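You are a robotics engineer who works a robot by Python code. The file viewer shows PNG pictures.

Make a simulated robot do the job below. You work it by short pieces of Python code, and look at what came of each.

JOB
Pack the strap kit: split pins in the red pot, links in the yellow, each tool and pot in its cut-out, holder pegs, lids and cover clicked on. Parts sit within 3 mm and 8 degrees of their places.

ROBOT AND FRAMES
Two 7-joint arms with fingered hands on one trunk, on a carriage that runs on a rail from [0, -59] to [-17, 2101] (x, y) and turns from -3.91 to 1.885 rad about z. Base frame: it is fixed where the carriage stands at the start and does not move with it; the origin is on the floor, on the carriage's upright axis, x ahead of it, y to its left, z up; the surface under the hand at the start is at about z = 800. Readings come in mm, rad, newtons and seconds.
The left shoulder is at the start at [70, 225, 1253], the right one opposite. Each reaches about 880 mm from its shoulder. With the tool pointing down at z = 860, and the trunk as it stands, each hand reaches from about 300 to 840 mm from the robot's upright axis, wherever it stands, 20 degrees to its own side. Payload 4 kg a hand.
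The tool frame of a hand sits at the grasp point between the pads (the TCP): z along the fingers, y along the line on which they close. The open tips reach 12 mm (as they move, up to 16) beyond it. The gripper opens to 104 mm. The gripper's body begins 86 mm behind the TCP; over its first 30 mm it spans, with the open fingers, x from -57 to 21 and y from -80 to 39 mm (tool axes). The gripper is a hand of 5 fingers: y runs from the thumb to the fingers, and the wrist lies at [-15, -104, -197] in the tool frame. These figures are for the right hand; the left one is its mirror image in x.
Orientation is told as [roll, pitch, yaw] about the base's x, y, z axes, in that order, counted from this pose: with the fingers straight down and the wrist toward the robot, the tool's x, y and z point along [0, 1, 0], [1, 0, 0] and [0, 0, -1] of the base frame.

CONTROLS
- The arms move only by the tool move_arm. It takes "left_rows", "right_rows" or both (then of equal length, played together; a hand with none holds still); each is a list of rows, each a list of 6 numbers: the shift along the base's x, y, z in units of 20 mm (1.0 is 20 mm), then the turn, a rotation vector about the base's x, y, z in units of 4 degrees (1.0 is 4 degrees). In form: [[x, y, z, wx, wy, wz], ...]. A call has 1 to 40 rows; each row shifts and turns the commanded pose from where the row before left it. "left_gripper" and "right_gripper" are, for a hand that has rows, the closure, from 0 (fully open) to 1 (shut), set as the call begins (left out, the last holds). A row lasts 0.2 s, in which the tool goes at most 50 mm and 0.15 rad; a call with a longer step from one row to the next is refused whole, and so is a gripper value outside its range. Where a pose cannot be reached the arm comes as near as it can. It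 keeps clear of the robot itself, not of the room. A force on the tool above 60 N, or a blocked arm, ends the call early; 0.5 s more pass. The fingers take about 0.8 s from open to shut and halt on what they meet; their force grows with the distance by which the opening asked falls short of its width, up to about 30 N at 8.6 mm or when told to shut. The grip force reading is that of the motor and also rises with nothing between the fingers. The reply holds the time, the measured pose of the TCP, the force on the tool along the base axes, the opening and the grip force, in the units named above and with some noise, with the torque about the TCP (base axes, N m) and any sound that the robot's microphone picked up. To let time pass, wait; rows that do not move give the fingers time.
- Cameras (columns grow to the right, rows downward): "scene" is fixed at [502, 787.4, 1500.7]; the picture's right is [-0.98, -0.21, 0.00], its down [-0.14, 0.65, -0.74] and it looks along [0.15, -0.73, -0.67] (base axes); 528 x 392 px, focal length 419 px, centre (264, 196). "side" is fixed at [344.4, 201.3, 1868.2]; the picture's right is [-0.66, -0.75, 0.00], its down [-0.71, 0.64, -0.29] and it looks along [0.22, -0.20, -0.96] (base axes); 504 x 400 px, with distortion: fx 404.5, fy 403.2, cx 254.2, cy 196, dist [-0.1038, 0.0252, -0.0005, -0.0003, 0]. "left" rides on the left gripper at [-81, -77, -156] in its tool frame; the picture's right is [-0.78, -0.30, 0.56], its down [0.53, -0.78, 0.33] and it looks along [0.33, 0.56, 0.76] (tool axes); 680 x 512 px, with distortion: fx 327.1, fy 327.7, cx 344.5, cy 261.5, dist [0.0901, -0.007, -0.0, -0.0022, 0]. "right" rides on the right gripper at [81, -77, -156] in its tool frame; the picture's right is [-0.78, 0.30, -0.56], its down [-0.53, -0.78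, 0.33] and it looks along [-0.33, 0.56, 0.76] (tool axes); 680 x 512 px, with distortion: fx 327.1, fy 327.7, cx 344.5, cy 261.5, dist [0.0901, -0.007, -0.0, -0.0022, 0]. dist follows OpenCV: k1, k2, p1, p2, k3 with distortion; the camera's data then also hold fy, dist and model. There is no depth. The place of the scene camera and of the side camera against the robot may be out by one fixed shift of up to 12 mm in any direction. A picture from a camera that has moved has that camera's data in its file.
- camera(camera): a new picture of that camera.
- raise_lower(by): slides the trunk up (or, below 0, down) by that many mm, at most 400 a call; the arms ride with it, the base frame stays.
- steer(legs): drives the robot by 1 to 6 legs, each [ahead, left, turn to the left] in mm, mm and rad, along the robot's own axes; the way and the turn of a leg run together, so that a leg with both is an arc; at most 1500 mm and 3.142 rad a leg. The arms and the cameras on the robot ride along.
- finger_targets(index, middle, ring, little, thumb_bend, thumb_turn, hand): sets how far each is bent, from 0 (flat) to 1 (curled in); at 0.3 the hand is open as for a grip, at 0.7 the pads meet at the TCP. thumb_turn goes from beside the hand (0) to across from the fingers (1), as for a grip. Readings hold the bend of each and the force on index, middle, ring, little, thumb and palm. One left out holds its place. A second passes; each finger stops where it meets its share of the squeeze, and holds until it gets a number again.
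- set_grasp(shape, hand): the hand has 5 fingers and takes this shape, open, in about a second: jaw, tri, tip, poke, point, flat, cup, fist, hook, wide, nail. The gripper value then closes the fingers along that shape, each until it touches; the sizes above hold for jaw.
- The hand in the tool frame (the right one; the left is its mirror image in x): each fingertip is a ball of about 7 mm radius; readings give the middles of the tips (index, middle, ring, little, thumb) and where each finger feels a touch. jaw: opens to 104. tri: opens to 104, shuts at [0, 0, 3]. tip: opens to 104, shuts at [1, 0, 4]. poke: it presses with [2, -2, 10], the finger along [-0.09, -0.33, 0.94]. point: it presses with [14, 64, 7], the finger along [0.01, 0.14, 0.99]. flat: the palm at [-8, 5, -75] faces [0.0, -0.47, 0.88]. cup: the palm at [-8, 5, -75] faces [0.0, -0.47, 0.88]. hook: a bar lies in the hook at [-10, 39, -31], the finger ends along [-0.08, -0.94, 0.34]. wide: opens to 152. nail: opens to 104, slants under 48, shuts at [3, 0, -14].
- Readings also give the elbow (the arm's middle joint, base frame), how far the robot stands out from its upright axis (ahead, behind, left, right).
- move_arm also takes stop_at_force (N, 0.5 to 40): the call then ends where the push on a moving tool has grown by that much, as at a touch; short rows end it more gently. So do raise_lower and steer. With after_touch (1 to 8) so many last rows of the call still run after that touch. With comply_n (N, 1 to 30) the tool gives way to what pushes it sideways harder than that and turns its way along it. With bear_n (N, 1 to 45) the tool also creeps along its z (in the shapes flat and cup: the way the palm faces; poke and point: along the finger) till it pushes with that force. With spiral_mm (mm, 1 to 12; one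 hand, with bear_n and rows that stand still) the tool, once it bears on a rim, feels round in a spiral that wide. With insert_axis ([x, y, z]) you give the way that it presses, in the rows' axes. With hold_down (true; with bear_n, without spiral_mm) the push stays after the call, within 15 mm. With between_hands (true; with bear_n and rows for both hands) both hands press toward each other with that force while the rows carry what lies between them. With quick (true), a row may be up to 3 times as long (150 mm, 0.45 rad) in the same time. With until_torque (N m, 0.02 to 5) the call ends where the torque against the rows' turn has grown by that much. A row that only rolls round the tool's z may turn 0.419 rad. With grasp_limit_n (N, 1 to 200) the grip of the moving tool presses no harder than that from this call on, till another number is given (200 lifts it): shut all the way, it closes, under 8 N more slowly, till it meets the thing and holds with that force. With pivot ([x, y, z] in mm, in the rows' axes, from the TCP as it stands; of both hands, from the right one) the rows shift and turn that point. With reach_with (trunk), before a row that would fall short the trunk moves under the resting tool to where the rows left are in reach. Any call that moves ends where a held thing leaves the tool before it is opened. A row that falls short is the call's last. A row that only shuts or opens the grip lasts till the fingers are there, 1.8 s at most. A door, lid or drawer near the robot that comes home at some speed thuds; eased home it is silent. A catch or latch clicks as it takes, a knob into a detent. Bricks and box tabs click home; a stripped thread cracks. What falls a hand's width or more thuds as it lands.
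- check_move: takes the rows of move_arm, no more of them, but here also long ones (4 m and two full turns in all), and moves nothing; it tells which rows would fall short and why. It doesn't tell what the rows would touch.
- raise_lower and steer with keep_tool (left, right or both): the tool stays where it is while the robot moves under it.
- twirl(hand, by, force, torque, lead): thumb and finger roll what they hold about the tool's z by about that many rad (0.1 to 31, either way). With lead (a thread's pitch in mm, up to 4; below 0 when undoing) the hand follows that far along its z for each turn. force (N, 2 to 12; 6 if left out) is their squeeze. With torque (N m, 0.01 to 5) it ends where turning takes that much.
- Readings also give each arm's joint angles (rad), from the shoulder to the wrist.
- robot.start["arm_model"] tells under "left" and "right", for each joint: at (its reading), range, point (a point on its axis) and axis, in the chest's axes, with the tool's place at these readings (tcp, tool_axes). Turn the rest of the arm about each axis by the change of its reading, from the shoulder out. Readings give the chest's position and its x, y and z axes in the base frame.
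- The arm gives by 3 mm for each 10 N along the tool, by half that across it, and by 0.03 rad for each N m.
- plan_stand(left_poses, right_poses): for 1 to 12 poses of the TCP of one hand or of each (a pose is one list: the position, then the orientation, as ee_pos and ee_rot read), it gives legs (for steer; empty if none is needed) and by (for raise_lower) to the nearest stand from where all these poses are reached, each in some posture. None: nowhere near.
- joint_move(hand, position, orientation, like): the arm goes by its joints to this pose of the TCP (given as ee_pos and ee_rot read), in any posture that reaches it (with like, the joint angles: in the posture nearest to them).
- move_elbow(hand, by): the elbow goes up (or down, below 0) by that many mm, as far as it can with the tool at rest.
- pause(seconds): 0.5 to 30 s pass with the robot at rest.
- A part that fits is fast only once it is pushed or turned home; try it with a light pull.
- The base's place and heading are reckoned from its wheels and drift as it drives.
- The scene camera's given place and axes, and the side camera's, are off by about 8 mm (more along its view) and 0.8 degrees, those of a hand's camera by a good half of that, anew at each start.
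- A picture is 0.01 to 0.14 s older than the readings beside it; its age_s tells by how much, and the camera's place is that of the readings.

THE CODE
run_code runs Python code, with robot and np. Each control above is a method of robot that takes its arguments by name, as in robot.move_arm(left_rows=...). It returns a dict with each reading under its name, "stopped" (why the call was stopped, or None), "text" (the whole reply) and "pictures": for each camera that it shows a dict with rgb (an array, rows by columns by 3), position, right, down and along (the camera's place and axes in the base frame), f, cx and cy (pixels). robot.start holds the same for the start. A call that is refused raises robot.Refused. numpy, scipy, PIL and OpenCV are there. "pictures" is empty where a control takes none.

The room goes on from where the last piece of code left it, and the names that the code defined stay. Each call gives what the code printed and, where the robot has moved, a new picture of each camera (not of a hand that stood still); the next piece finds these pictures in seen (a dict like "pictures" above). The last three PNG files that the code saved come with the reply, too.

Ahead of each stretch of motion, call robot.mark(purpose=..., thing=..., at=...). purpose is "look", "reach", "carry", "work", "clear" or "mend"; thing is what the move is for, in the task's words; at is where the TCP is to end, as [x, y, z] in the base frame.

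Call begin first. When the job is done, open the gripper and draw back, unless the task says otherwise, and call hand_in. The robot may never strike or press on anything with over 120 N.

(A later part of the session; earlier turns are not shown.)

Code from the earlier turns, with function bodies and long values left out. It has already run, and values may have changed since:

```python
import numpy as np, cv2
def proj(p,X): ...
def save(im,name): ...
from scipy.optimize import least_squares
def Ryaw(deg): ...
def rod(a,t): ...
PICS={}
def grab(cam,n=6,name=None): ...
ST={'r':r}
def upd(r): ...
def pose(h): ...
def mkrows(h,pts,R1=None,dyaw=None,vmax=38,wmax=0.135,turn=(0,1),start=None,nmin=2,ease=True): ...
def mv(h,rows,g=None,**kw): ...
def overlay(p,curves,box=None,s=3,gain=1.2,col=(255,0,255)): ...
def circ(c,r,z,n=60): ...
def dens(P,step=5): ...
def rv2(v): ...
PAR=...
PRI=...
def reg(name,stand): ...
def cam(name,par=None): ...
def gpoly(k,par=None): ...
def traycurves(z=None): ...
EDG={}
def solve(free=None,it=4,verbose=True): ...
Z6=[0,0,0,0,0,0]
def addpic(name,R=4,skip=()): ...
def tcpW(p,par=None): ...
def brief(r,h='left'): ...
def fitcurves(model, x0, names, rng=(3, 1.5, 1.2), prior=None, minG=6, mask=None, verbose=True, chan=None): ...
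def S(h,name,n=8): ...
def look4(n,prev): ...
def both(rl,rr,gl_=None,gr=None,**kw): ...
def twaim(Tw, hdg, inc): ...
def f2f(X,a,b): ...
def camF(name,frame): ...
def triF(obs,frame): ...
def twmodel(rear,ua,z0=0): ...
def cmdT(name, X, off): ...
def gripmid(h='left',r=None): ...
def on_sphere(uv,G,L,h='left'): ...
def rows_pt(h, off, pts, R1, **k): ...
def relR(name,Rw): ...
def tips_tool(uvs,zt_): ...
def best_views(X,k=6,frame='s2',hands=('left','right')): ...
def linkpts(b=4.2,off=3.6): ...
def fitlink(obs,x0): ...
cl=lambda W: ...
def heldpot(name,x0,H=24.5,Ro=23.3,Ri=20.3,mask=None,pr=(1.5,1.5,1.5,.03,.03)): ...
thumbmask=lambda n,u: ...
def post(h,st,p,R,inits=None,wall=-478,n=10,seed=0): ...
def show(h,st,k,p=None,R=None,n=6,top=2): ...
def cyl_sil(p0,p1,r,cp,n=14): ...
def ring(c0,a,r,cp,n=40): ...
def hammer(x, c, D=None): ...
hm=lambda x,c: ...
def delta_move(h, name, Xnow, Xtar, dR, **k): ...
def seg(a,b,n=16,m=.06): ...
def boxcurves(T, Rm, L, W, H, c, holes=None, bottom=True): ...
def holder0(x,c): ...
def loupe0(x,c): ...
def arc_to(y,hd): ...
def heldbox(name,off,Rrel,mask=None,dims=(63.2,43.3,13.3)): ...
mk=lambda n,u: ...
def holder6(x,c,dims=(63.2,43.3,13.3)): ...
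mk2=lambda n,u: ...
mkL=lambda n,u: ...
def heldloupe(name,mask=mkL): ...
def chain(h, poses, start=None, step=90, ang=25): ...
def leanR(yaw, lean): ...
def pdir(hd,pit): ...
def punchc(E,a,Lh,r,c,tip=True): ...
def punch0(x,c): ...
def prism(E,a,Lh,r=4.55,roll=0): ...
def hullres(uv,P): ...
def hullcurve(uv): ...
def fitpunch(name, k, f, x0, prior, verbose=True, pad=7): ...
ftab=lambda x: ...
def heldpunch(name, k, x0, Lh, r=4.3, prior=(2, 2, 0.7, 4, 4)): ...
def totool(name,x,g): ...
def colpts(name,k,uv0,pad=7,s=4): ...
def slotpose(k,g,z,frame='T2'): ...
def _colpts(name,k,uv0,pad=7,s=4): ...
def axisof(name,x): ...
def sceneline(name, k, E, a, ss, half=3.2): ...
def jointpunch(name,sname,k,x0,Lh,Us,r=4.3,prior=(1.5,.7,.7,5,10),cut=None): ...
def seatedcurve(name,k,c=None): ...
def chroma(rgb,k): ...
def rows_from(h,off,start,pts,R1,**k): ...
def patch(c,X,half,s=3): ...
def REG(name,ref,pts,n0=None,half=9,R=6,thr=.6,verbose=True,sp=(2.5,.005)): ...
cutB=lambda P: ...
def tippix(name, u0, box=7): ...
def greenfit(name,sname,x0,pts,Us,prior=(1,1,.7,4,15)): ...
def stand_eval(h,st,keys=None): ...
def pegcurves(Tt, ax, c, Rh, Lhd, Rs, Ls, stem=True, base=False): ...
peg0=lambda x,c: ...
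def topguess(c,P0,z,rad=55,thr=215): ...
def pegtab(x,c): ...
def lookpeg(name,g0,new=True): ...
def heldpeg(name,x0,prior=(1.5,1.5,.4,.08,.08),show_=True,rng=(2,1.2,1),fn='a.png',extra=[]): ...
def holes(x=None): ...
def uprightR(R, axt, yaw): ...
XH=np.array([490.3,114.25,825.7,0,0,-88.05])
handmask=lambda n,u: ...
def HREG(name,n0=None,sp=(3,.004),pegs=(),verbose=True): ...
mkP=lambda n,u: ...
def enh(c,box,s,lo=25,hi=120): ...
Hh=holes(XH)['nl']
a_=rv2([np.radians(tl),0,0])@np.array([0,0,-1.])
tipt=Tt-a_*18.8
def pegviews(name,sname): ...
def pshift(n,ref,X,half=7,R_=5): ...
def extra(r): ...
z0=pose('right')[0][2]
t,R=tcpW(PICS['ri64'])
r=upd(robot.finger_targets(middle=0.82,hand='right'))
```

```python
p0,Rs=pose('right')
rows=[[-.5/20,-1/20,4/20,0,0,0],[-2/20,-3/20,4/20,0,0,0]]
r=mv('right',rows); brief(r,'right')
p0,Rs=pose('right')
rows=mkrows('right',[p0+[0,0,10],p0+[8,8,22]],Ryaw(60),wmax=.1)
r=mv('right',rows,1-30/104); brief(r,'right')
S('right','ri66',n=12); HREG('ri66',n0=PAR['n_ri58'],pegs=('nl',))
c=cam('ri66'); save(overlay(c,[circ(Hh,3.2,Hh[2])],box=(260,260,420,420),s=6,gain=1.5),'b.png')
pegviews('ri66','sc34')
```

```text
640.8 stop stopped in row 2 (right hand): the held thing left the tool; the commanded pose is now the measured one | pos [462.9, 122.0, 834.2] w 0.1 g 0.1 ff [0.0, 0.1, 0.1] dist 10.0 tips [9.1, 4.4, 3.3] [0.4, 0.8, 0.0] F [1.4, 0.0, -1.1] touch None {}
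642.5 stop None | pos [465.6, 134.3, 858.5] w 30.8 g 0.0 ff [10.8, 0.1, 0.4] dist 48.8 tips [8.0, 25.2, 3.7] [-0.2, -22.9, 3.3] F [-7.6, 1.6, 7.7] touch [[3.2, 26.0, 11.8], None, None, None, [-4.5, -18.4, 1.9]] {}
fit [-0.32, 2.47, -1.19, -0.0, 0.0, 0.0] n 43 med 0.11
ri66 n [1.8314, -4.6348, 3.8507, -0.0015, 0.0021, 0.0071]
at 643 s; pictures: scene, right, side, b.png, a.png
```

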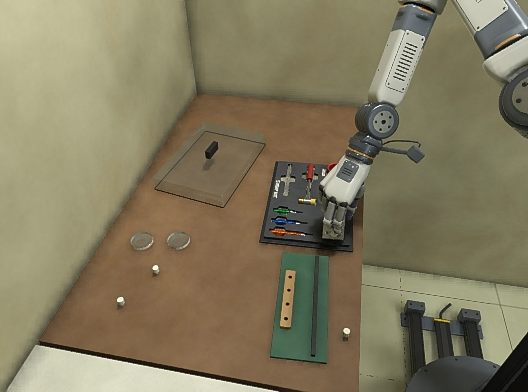

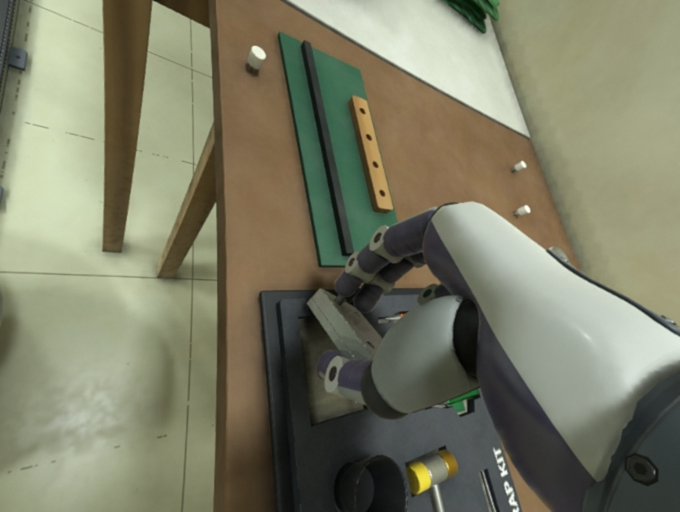

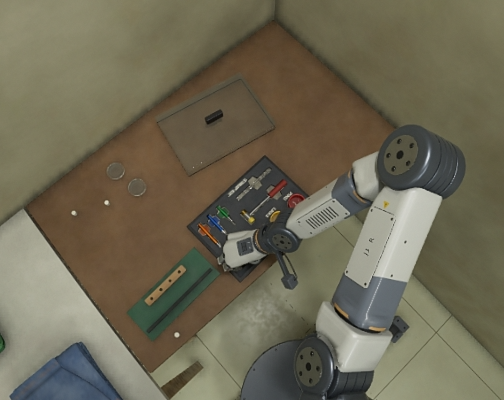

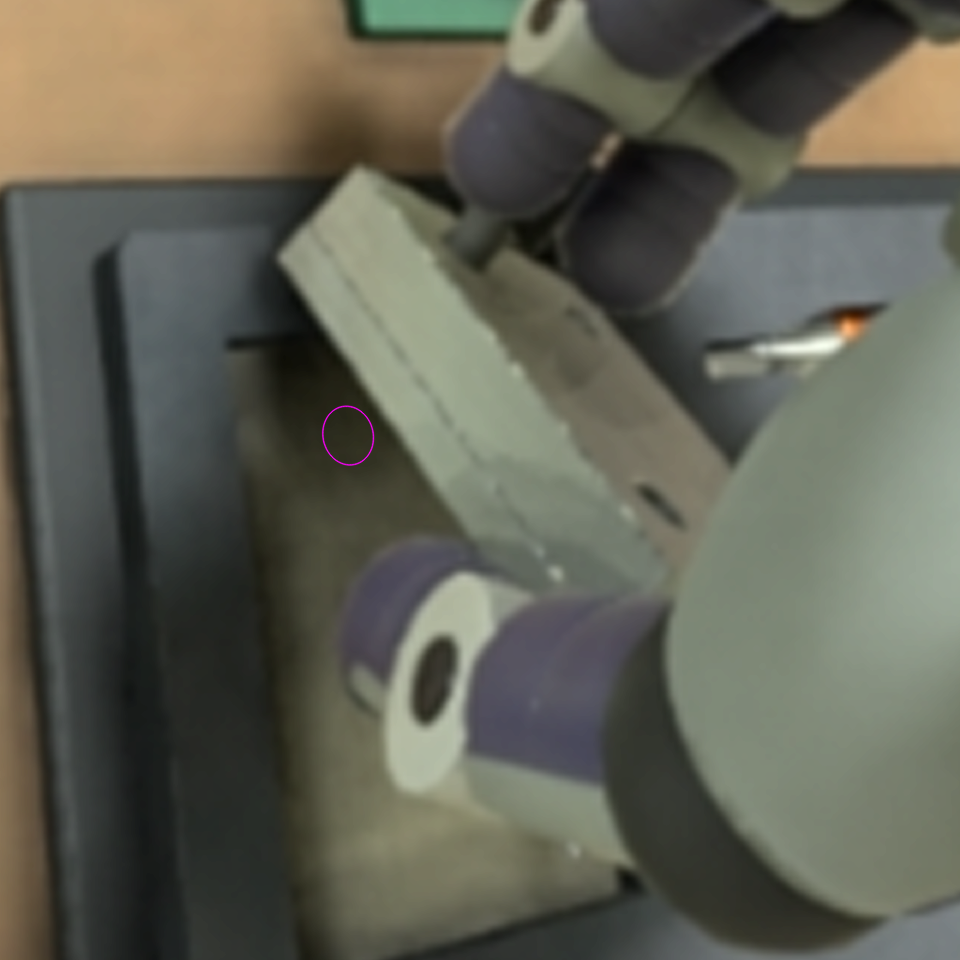

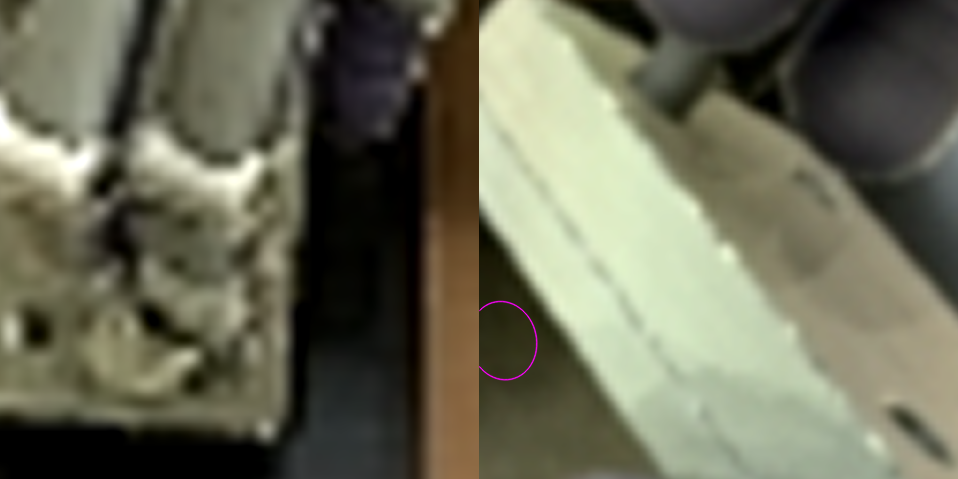

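```python
PAR['n_ri66']=PAR['n_ri58'].copy()
REG('ri66','ri58',[(454,157,818),(445,166,809),(570,76,818),(596,77,818),(546,40,822),(457,90,818)],n0=PAR['n_ri58'],R=7,thr=.5)
c=cam('ri66'); save(overlay(c,traycurves(),box=(260,260,420,440),s=5.5,gain=1.5),'a.png')
grab('side',24,'si21'); reg('si21','s2')
ims=[]
for n in ('sc34','si21'):
    cs=camF(n,'T2'); u=proj(cs,[495,115,835.]).ravel(); ims.append(overlay(cs,[dens(np.c_[np.vstack([gpoly('ho'),gpoly('ho')[:1]]),np.full(5,818)])],box=(u[0]-30,u[1]-30,u[0]+30,u[1]+30),s=8,gain=1.5)[:479,:479])
save(np.hstack(ims),'b.png')
t,R=tcpW(PICS['ri66']); f=np.array(ST['r']['right_fingertips']); print([(t+R@q).round(1).tolist() for q in f[[0,1,4]]],[(t+R@q).round(1).tolist() for q in ST['r']['right_touch'] if q])
r=upd(robot.pause(seconds=.5)); brief(r,'right')
```

```text
[([454.0, 157.0], 0.95, [0.0, 0.8]), ([445.0, 166.0], 0.98, [-0.0, -0.6]), ([570.0, 76.0], 0.42, 'x'), ([596.0, 77.0], 0.25, 'x'), ([546.0, 40.0], 0.31, 'x'), ([457.0, 90.0], 0.59, 'x')]
ri66 [0.9814, -3.9735, 3.1895, -0.0007, 0.0027, 0.0074] res px [0.0, 1.1, 0.0, 0.9]
[[480.1, 157.1, 860.0], [492.2, 146.3, 860.1], [462.8, 111.5, 859.7]] [[484.6, 155.5, 851.8], [468.8, 113.2, 861.1]]
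643.0 stop None | pos [466.2, 132.6, 858.2] w 29.6 g 0.0 ff [8.8, 1.1, 0.1] dist 44.6 tips [7.9, 21.0, 3.9] [-0.2, -22.9, 3.3] F [-6.75, 0.79, 7.38] touch [[3.8, 23.0, 11.9], [-3.9, 26.9, 7.7], None, None, None] {}
at 643 s; pictures: scene, side, a.png, b.png
```

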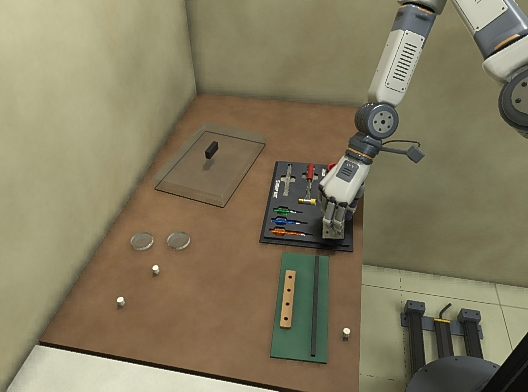

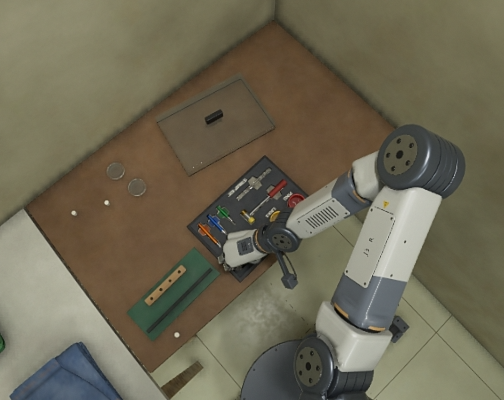

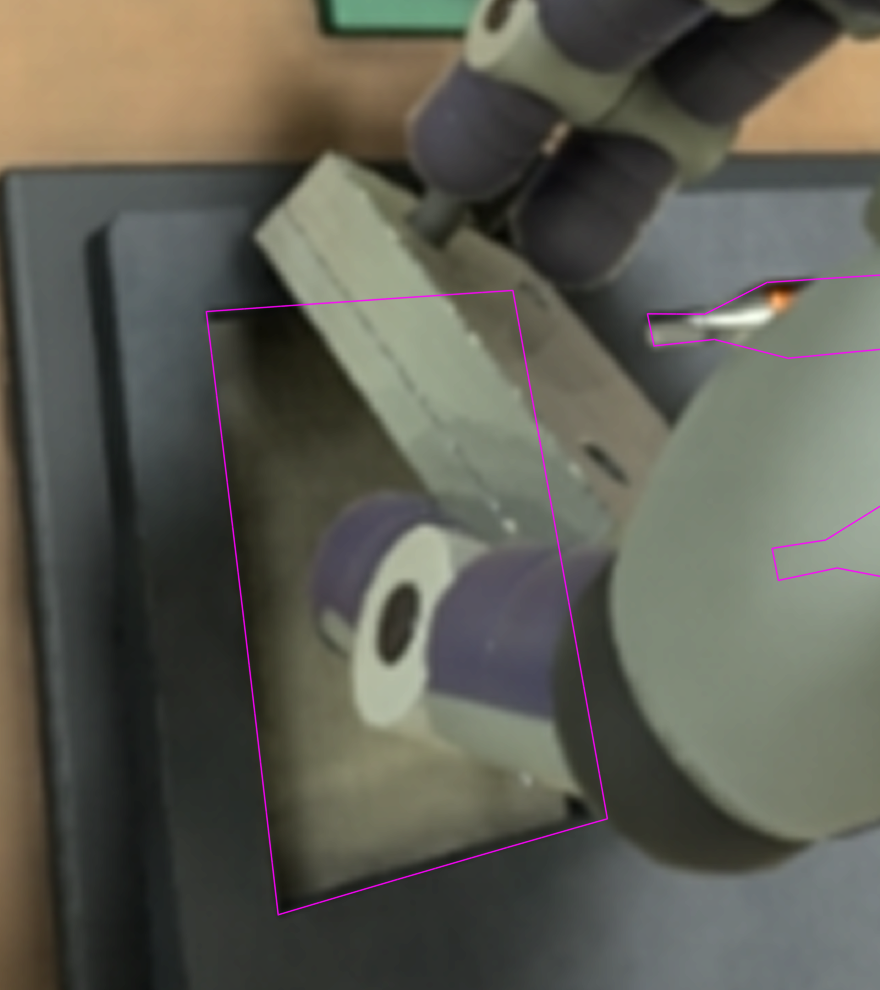

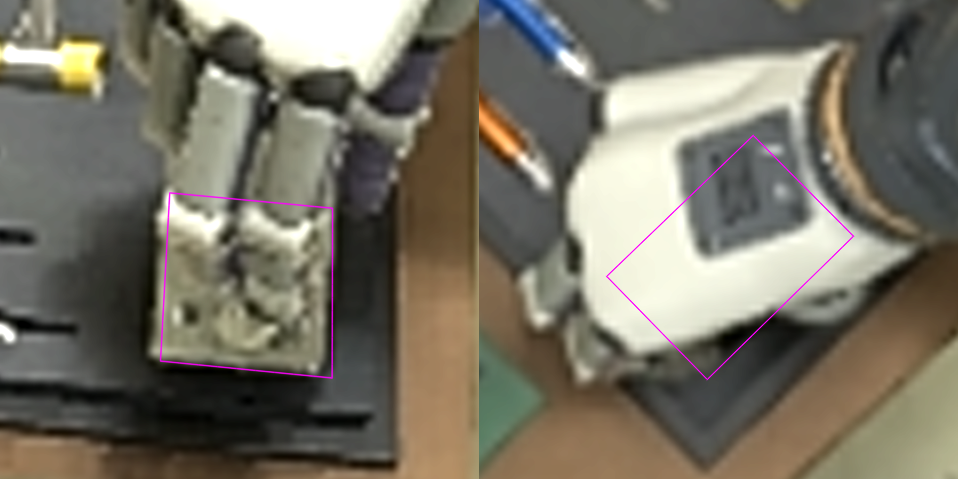

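```python
S('right','ri67',n=20); PAR['n_ri67']=PAR['n_ri66'].copy(); c=cam('ri67')
save(overlay(c,[],box=(290,270,400,380),s=9,gain=1.7),'a.png')
# body frame: x = long axis (+ toward -y), y = +x world, z up; origin top centre
Pb=np.array([[-31.6,-21.65,-15.5],[-31.6,-21.65,0],[-19.81,-11.86,0],[-19.81,11.86,0],[19.81,-11.86,0],[31.6,-21.65,0]])
uv=np.array([(256,235),(333,152),(435,232),(530,298),(607,463),(612,528)])/5.5+260
def hpose(x): return np.array(x[:3]),rv2(x[3:6])@rod(np.array([0,0,1.]),np.radians(-88))
for x0 in ([490,130,845,-.8,0,0],[500,120,840,0,.8,0]):
    s=least_squares(lambda x:(proj(cam('ri66'),hpose(x)[0]+Pb@hpose(x)[1].T)-uv).ravel(),x0,x_scale=[1,1,1,.02,.02,.02]); print(s.x.round(2),s.fun.round(1)); T,Rm=hpose(s.x)
    print([(T+Rm@[sx*31.6,sy*21.65,z]).round().tolist() for z in (0,-15.5) for sx,sy in ((-1,-1),(-1,1),(1,1),(1,-1))])
```

```text
[ 4.9877e+02  1.3264e+02  8.4537e+02 -6.6000e-01  4.6000e-01 -1.6000e-01] [-0.2  0.7  1.1 -0.8 -1.1  0.4  0.5 -0.4 -0.9  0.4  0.7 -0.3]
[[478.0, 163.0, 834.0], [517.0, 152.0, 818.0], [519.0, 102.0, 857.0], [481.0, 113.0, 873.0], [471.0, 154.0, 823.0], [510.0, 143.0, 807.0], [512.0, 94.0, 846.0], [474.0, 105.0, 862.0]]
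[ 4.9877e+02  1.3264e+02  8.4537e+02 -6.6000e-01  4.6000e-01 -1.6000e-01] [-0.2  0.7  1.1 -0.8 -1.1  0.4  0.5 -0.4 -0.9  0.4  0.7 -0.3]
[[478.0, 163.0, 834.0], [517.0, 152.0, 818.0], [519.0, 102.0, 857.0], [481.0, 113.0, 873.0], [471.0, 154.0, 823.0], [510.0, 143.0, 807.0], [512.0, 94.0, 846.0], [474.0, 105.0, 862.0]]
at 643 s; pictures: a.png
```

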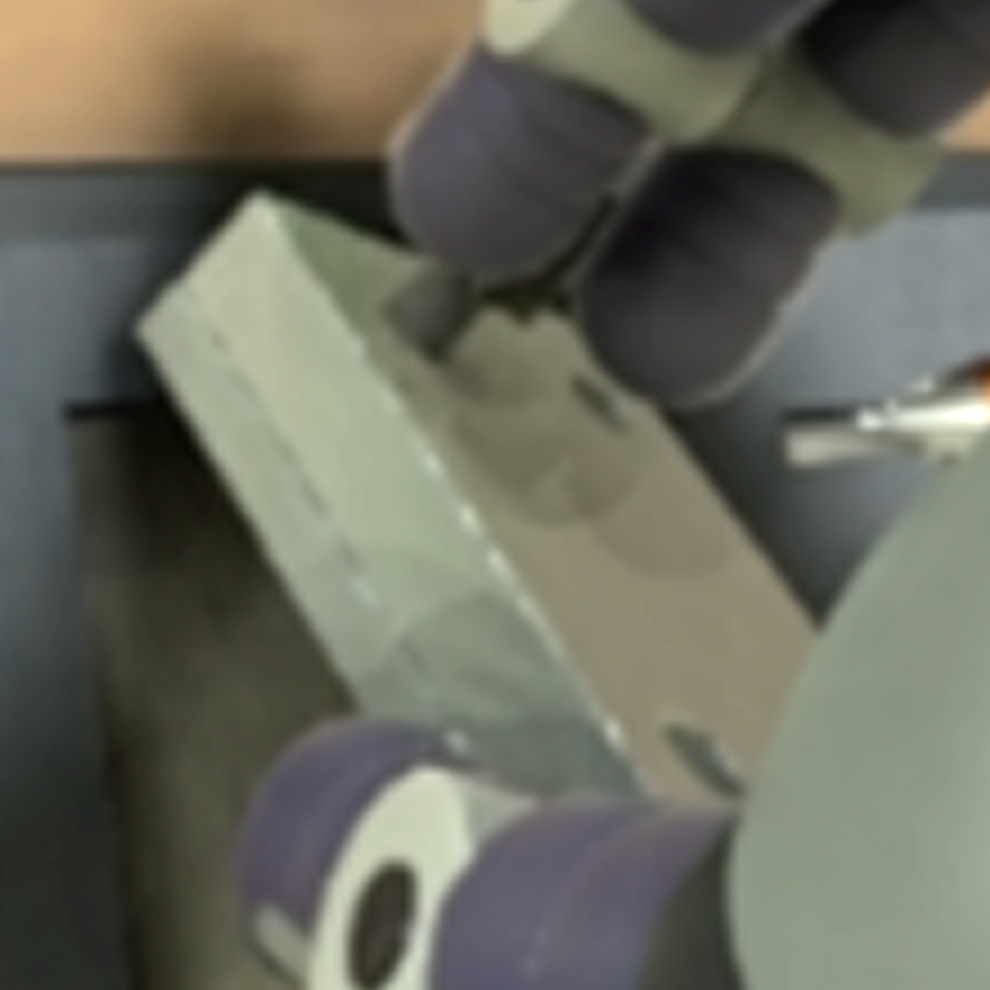

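```python
robot.mark(purpose='mend',thing='holder',at=[451,108,840])
rows=[[-2.2/20,-1.5/20,0,0,0,0],[-2.2/20,-2.4/20,-.8/20,0,0,0],[-2/20,-2.6/20,-1.2/20,0,0,0],[-1.8/20,-2.7/20,-1.8/20,0,0,0],[-1.6/20,-2.8/20,-2.2/20,0,0,0]]
r=mv('right',rows,stop_at_force=12); brief(r,'right'); print(extra(r))
S('right','ri68',n=12); PAR['n_ri68']=PAR['n_ri66'].copy(); c=cam('ri68')
save(overlay(c,[],box=(270,260,420,420),s=6,gain=1.6),'a.png')
```

```text
644.7 stop None | pos [458.1, 120.2, 850.9] w 30.0 g 0.0 ff [3.6, 0.3, 0.1] dist 47.2 tips [9.7, 23.2, 4.8] [-0.2, -22.9, 3.3] F [-2.4, -0.3, 1.7] touch [[6.2, 30.3, 6.2], [-3.6, 27.2, 9.3], None, None, None] {}
[]
at 645 s; pictures: scene, right, side, a.png
```

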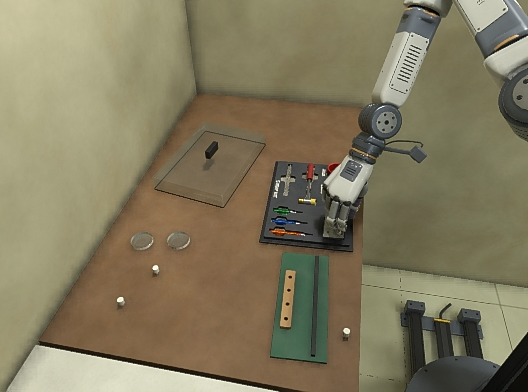

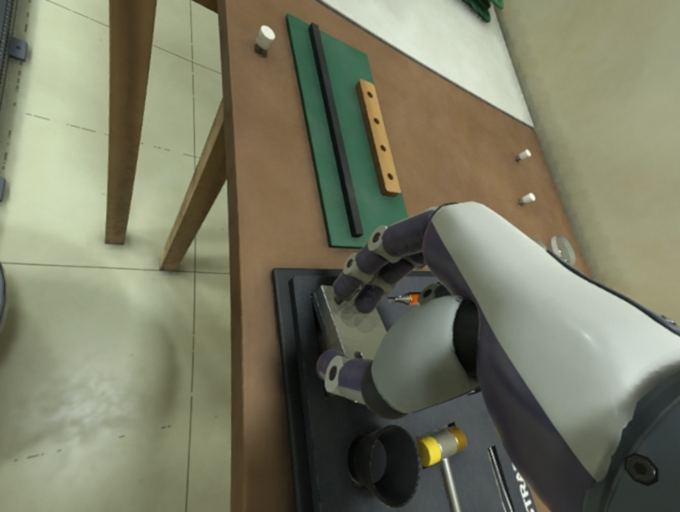

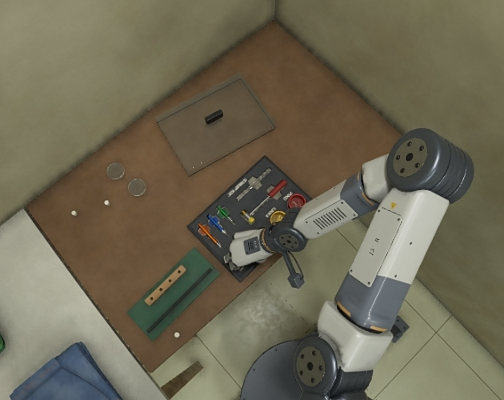

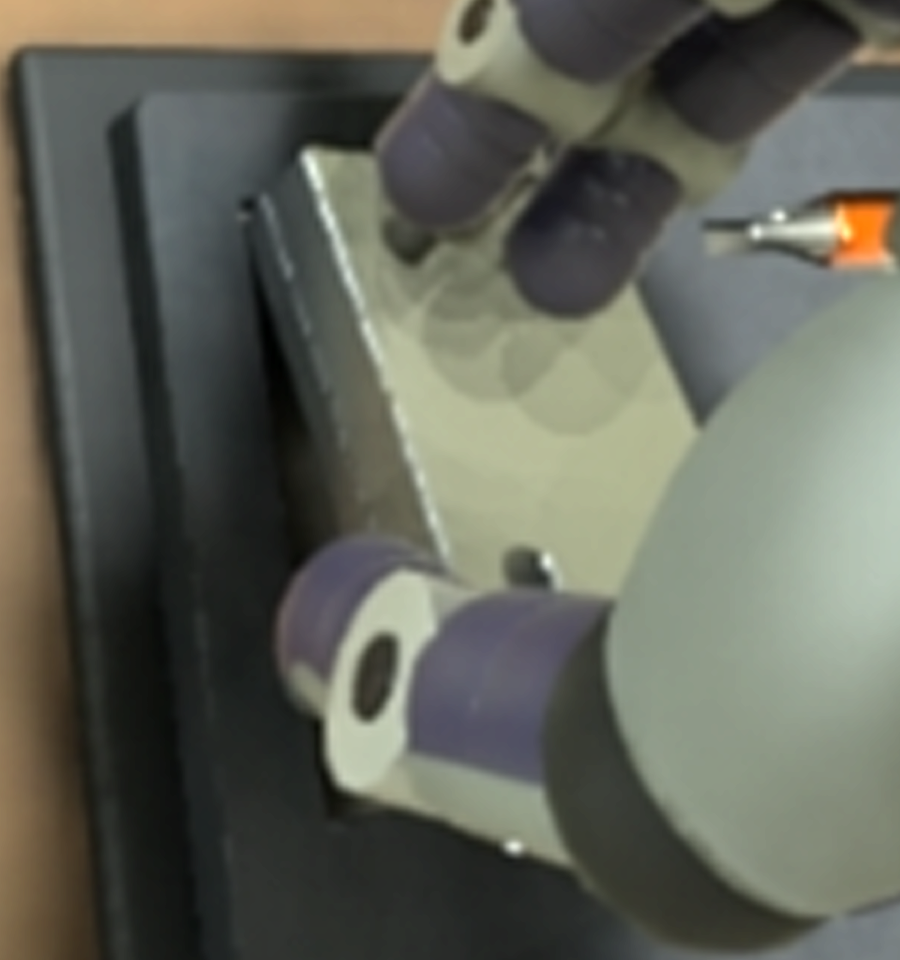

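```python
rows=[[-1.3/20,-2.6/20,-1.0/20,0,0,0],[-1.2/20,-2.6/20,-1.2/20,0,0,0],[-1.0/20,-2.6/20,-1.2/20,0,0,0],[-.8/20,-2.6/20,-1.2/20,0,0,0],[-.7/20,-2.4/20,-1.0/20,0,0,0],[-.5/20,-2/20,-.5/20,0,0,0]]
r=mv('right',rows,stop_at_force=6); brief(r,'right'); print(extra(r))
S('right','ri69',n=12); PAR['n_ri69']=PAR['n_ri66'].copy(); c=cam('ri69')
save(overlay(c,[],box=(270,240,420,400),s=6,gain=1.6),'a.png')
pegviews('ri69','sc35'); import shutil; shutil.copy('a.png','b.png'); save(overlay(c,[],box=(270,240,420,400),s=6,gain=1.6),'a.png')
```

```text
646.5 stop None | pos [454.3, 103.7, 843.4] w 30.0 g 0.1 ff [0.1, 0.0, 0.1] dist 46.2 tips [7.8, 22.6, 3.9] [-0.2, -22.9, 3.3] F [0.9, -1.1, -0.3] touch None {}
[]
at 647 s; pictures: scene, right, side, b.png, a.png
```

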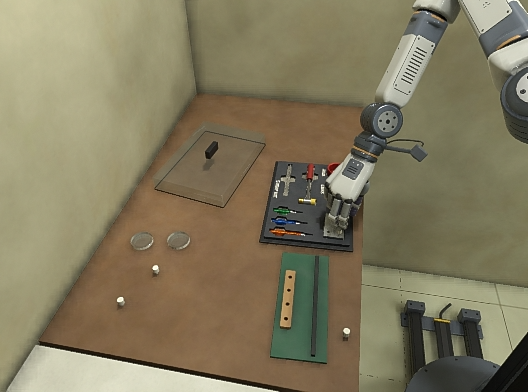

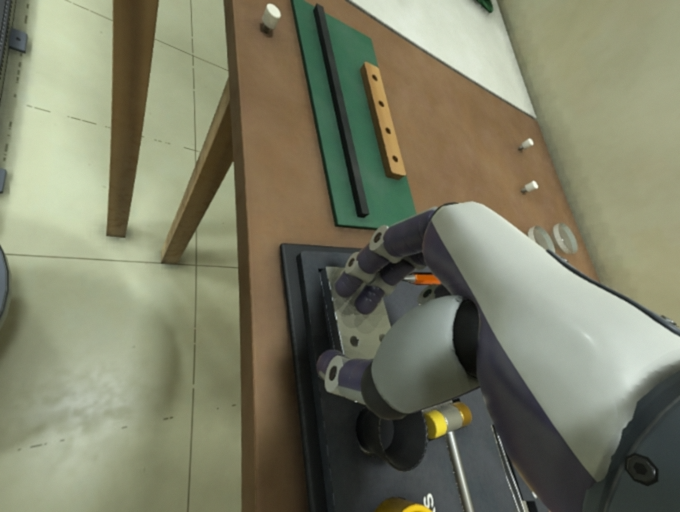

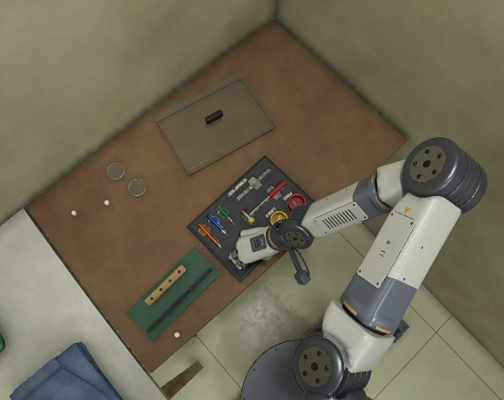

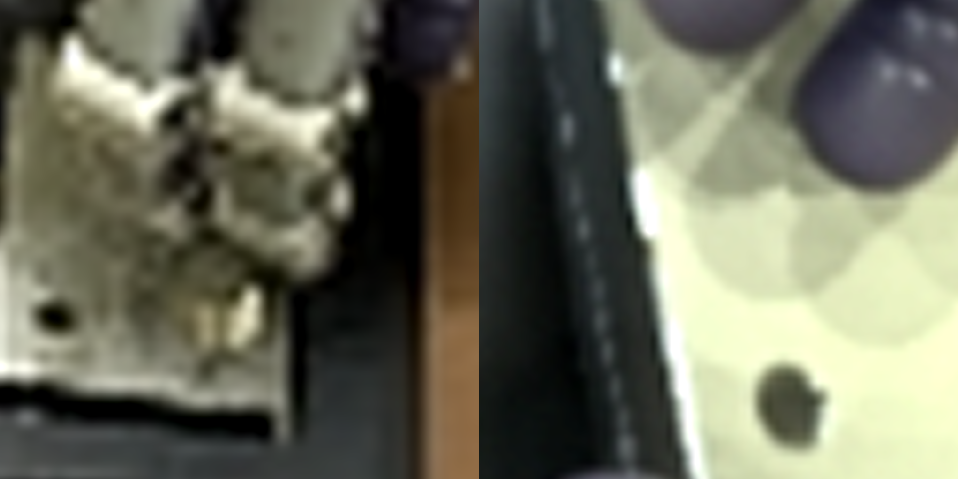

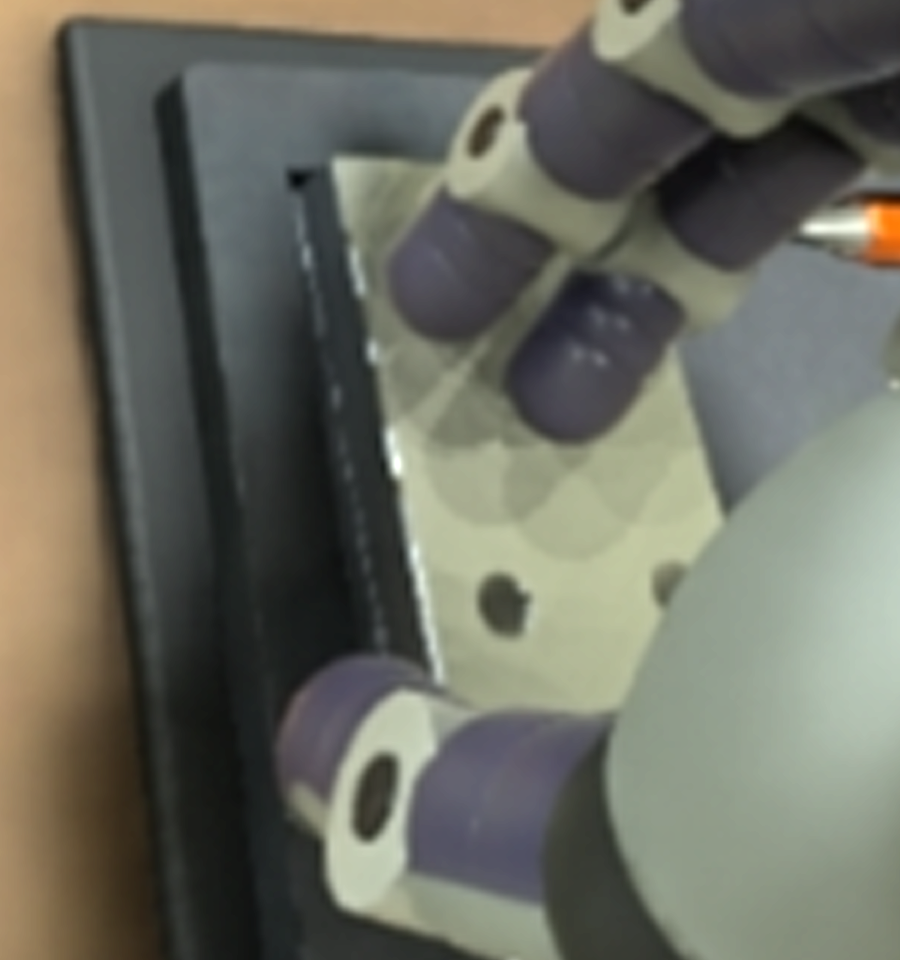

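```python
p0,Rs=pose('right')
rows=mkrows('right',[p0+[-1,-1,22],p0+[12,28,22]],vmax=14)
robot.mark(purpose='reach',thing='holder peg',at=[466,132,845])
r=mv('right',rows); brief(r,'right')
S('right','ri70',n=16); HREG('ri70',n0=PAR['n_ri58'],pegs=('nl',)); c=cam('ri70')
cv=[m_[0] for m_ in pegcurves(Hh+[0,0,10.8],np.array([0,0,1.]),c,5.9,10.8,2.95,8,stem=False)]
save(np.hstack([overlay(c,[],box=(290,300,350,360),s=8,gain=1.5),overlay(c,cv,box=(290,300,350,360),s=8,gain=1.5)]),'a.png')
save(overlay(c,[m[0] for m in holder6(XH,c)]+traycurves(),box=(240,280,480,510),s=4,gain=1.5),'b.png')
```

```text
648.0 stop None | pos [467.7, 132.3, 865.1] w 29.6 g 0.2 ff [0.0, 0.1, 0.0] dist 46.2 tips [9.2, 22.3, 3.7] [-0.2, -22.9, 3.3] F [0.6, -0.1, 0.4] touch None {}
fit [0.56, 8.17, 2.09, -0.13, -0.0, -0.04] n 60 med 0.15
ri70 n [1.0946, -10.3485, 0.5745, 0.1325, 0.0062, 0.0495]
at 648 s; pictures: scene, right, side, a.png, b.png
```

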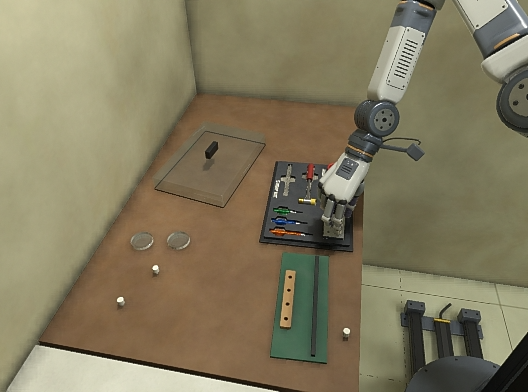

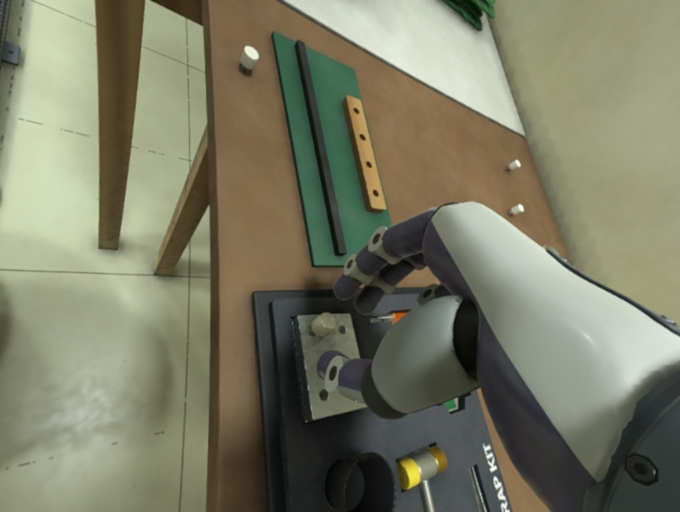

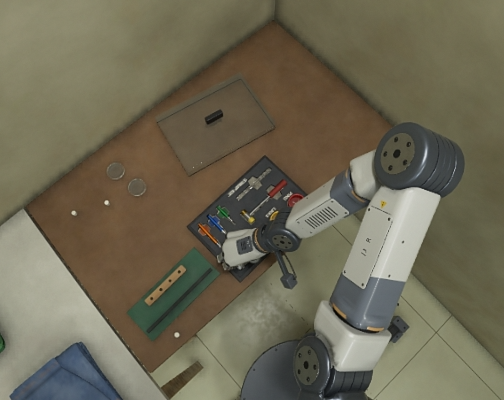

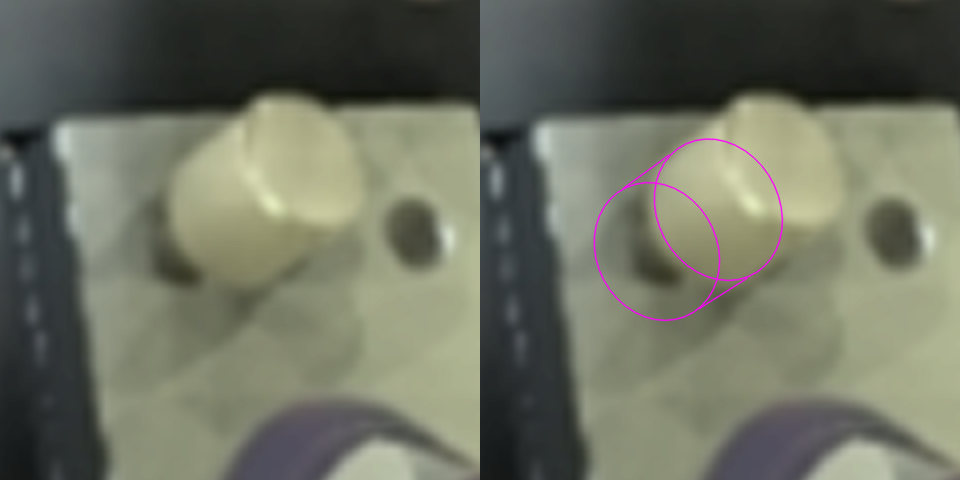

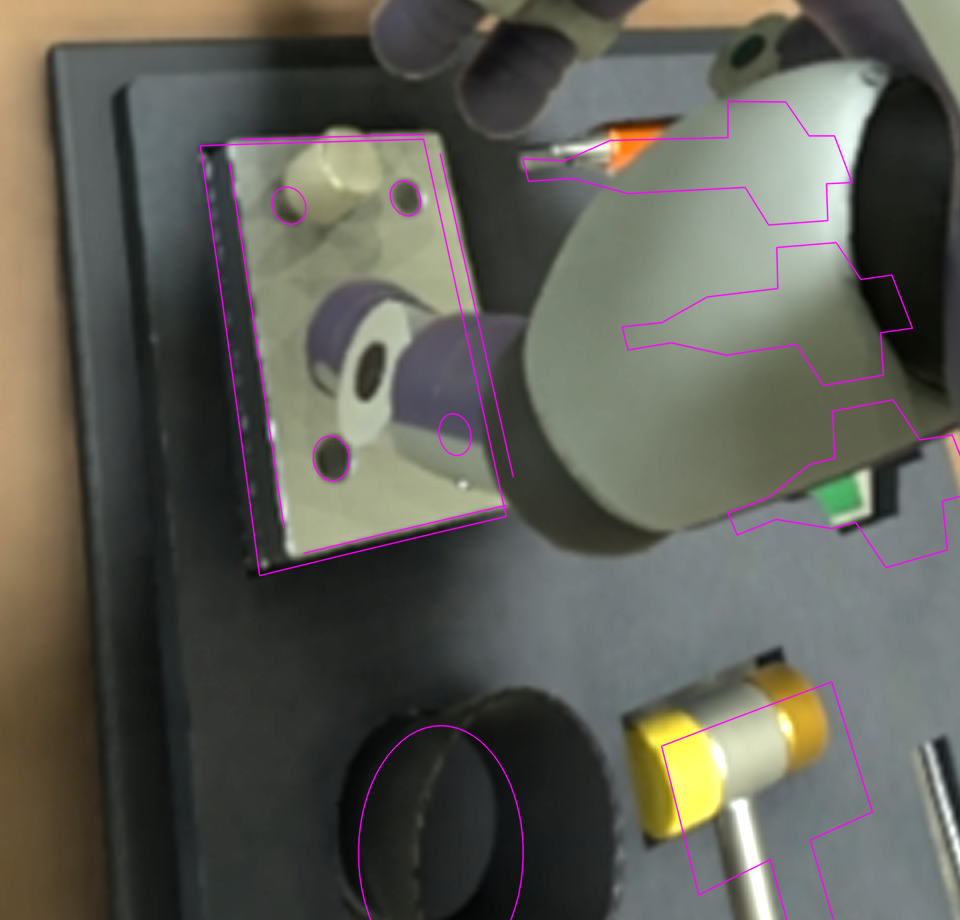

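```python
PTRAY=[(454,157,818),(445,166,809),(546,40,820),(581,42,818),(537,143,816),(617,20,818)]
# a reference with a trusted registration that sees the same features
PAR['n_ri70']=PAR['n_ri66'].copy(); EDG.pop('ri70',None)
addpic('ri70',R=5,skip=('ye','re','lo','or','bl','gr')); PRI['n_ri70']=(PAR['n_ri66'].copy(),np.r_[[2.5]*3,[.006]*3]); solve(free=['n_ri70'],it=3,verbose=False); print(PAR['n_ri70'].round(4))
c=cam('ri70')
xh=fitcurves(holder6,[490.5,114.5,829,-.13,0,-90],['ri70'],prior=[4,4,4,.1,.1,4],mask=lambda n,u:not(315<u[0] and 349<u[1]<395+(u[0]-330)*.3 and u[0]>316 and not(u[0]<330 and u[1]>388)),rng=(4,2,1.2))
save(overlay(c,[m[0] for m in holder6(xh,c)]+traycurves(),box=(240,280,480,510),s=4,gain=1.5),'b.png')
save(overlay(c,[],box=(280,380,380,440),s=9,gain=2.2),'a.png')
```

```text
ri70 coarse [ 6.  1. -3.] 20
[ 1.0021e+00 -8.5430e-01  3.2548e+00 -3.0000e-04  1.6000e-03  1.0200e-02]
fit [499.14, 113.85, 816.53, -0.2, -0.16, -92.16] n 54 med 0.27
at 648 s; pictures: b.png, a.png
```

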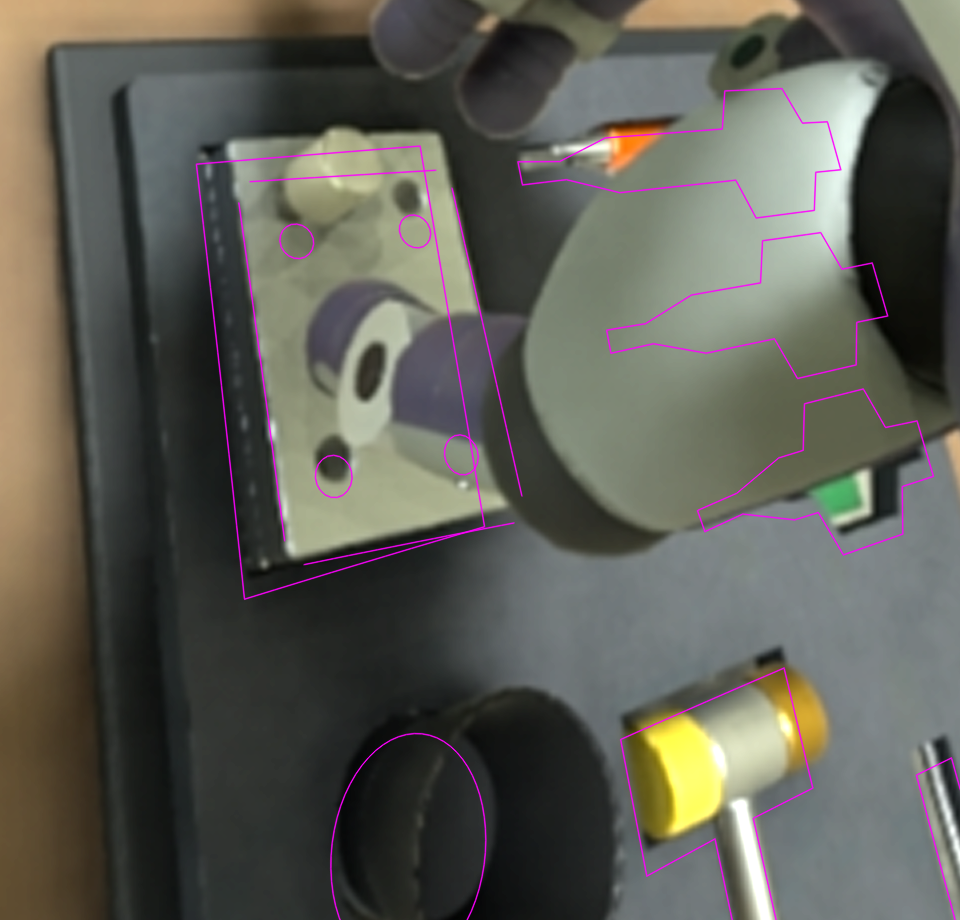

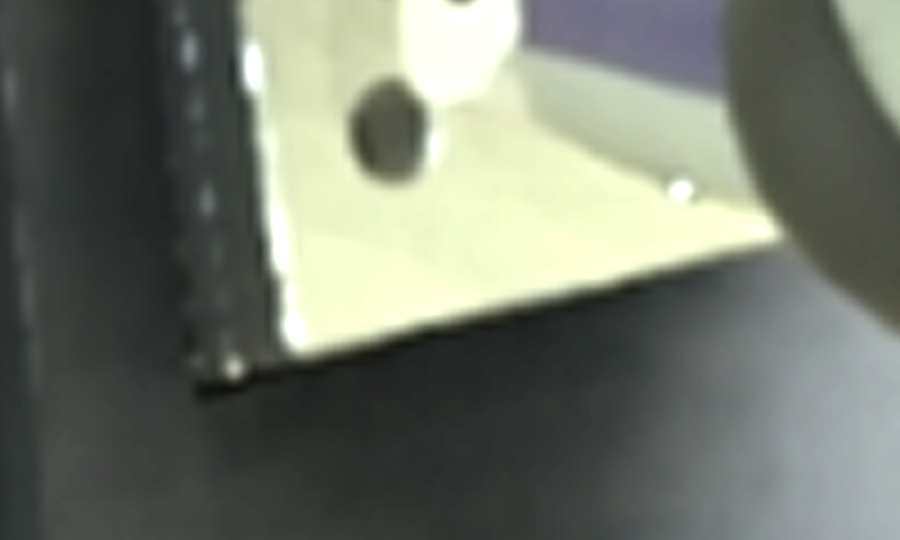

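```python
print(gpoly('ha').round(1).tolist()); print(gpoly('tw').round(1).tolist())
def MREG(name,pairs,n0,sp=(3,.006)):
    Xs=np.array([p[0] for p in pairs],float); Uv=np.array([p[1] for p in pairs],float); EDG.pop(name,None)
    def res(n): PAR['n_'+name]=n; return np.r_[(proj(cam(name),Xs)-Uv).ravel()/.5,(n-n0)/np.r_[[sp[0]]*3,[sp[1]]*3]]
    s=least_squares(res,np.array(n0,float),loss='soft_l1',x_scale=[1,1,1,.002,.002,.002]); PAR['n_'+name]=s.x; print(name,s.x.round(4).tolist(),(s.fun[:-6]*.5).round(1).tolist())
z4=lambda x,y:(240+x/4,280+y/4)
ha=gpoly('ha'); near=lambda P,q:np.r_[P[np.argmin(np.linalg.norm(P-q,axis=1))],818]
pairs=[((466.6,146.9,818),z4(203,147)),((468.8,80.6,818),(280+197/9,380+398/9)),(near(ha,[538,43]),z4(623,720)),(near(ha,[582,45]),z4(779,647)),(near(ha,[538,25]),z4(646,846)),(near(gpoly('tw'),[623,21]),z4(945,737)),((537,144.3,818),z4(521,152))]
MREG('ri70',pairs,PAR['n_ri66'].copy()); c=cam('ri70')
Pb=np.array([[-31.6,-21.65,0],[-31.6,21.65,0],[31.6,-21.65,0],[-19.81,11.86,0],[19.81,-11.86,0]])
uv=np.array([z4(226,141),z4(440,131),(280+290/9,380+358/9),(290+411/8,300+233/8),(280+393/9,380+131/9)])
s=least_squares(lambda x:(proj(c,hpose(x)[0]+Pb@hpose(x)[1].T)-uv).ravel(),[490,115,828,-.1,0,0],x_scale=[1,1,1,.02,.02,.02]); print(s.x.round(3),s.fun.round(1))
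x0=np.r_[s.x[:5],-88+np.degrees(s.x[5])]
xh=fitcurves(holder6,x0,['ri70'],prior=[2,2,2,.05,.05,2],mask=lambda n,u:not((315<u[0] and 349<u[1]<403 and not(u[0]<329 and u[1]>388)) or (308<u[0]<338 and u[1]<340)),rng=(1.5,1.2,1))
Rm=rv2([xh[3],xh[4],0])@rod(np.array([0,0,1.]),np.radians(xh[5])); print([(xh[:3]+Rm@[sx*31.6,sy*21.65,z]).round(1).tolist() for z in (0,-15.5) for sx,sy in ((-1,-1),(-1,1),(1,1),(1,-1))])
save(overlay(c,[m[0] for m in holder6(xh,c)]+traycurves(),box=(240,280,480,510),s=4,gain=1.5),'b.png')
```

```text
[[580.8, 46.8], [581.4, 27.7], [565.0, 27.3], [567.4, -43.4], [571.4, -43.2], [572.0, -49.2], [583.8, -52.8], [583.9, -72.8], [572.9, -77.1], [573.5, -106.7], [555.1, -107.2], [554.1, -77.8], [542.3, -74.1], [541.6, -54.3], [552.2, -49.8], [553.8, -44.1], [557.2, -43.6], [555.0, 27.0], [538.4, 26.3], [537.8, 45.5]]
[[622.0, 22.9], [623.7, -29.5], [636.9, -32.8], [638.0, -53.0], [624.6, -57.5], [626.4, -105.2], [614.5, -105.2], [613.0, -57.9], [599.7, -54.3], [599.1, -34.1], [612.1, -29.8], [610.4, 22.8]]
ri70 [-0.8875, -3.3091, 4.1555, -0.0041, -0.0006, 0.0089] [-0.2, 0.5, 0.7, -0.2, -0.8, -0.9, 0.5, 0.2, -0.1, 1.0, 0.1, -0.0, -0.2, -0.6]
[ 4.88294e+02  1.15151e+02  8.31557e+02 -1.29000e-01 -2.90000e-02
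 -3.20000e-02] [-0.1 -0.  -0.4  0.   0.2 -0.1  0.6 -0.  -0.3  0.2]
fit [487.72, 115.09, 832.4, -0.13, -0.01, -90.26] n 86 med 0.13
[[466.2, 146.5, 828.0], [509.5, 146.3, 828.5], [509.2, 83.7, 836.8], [465.9, 83.9, 836.3], [466.4, 144.4, 812.6], [509.7, 144.3, 813.1], [509.4, 81.6, 821.5], [466.1, 81.8, 821.0]]
at 648 s; pictures: b.png
```

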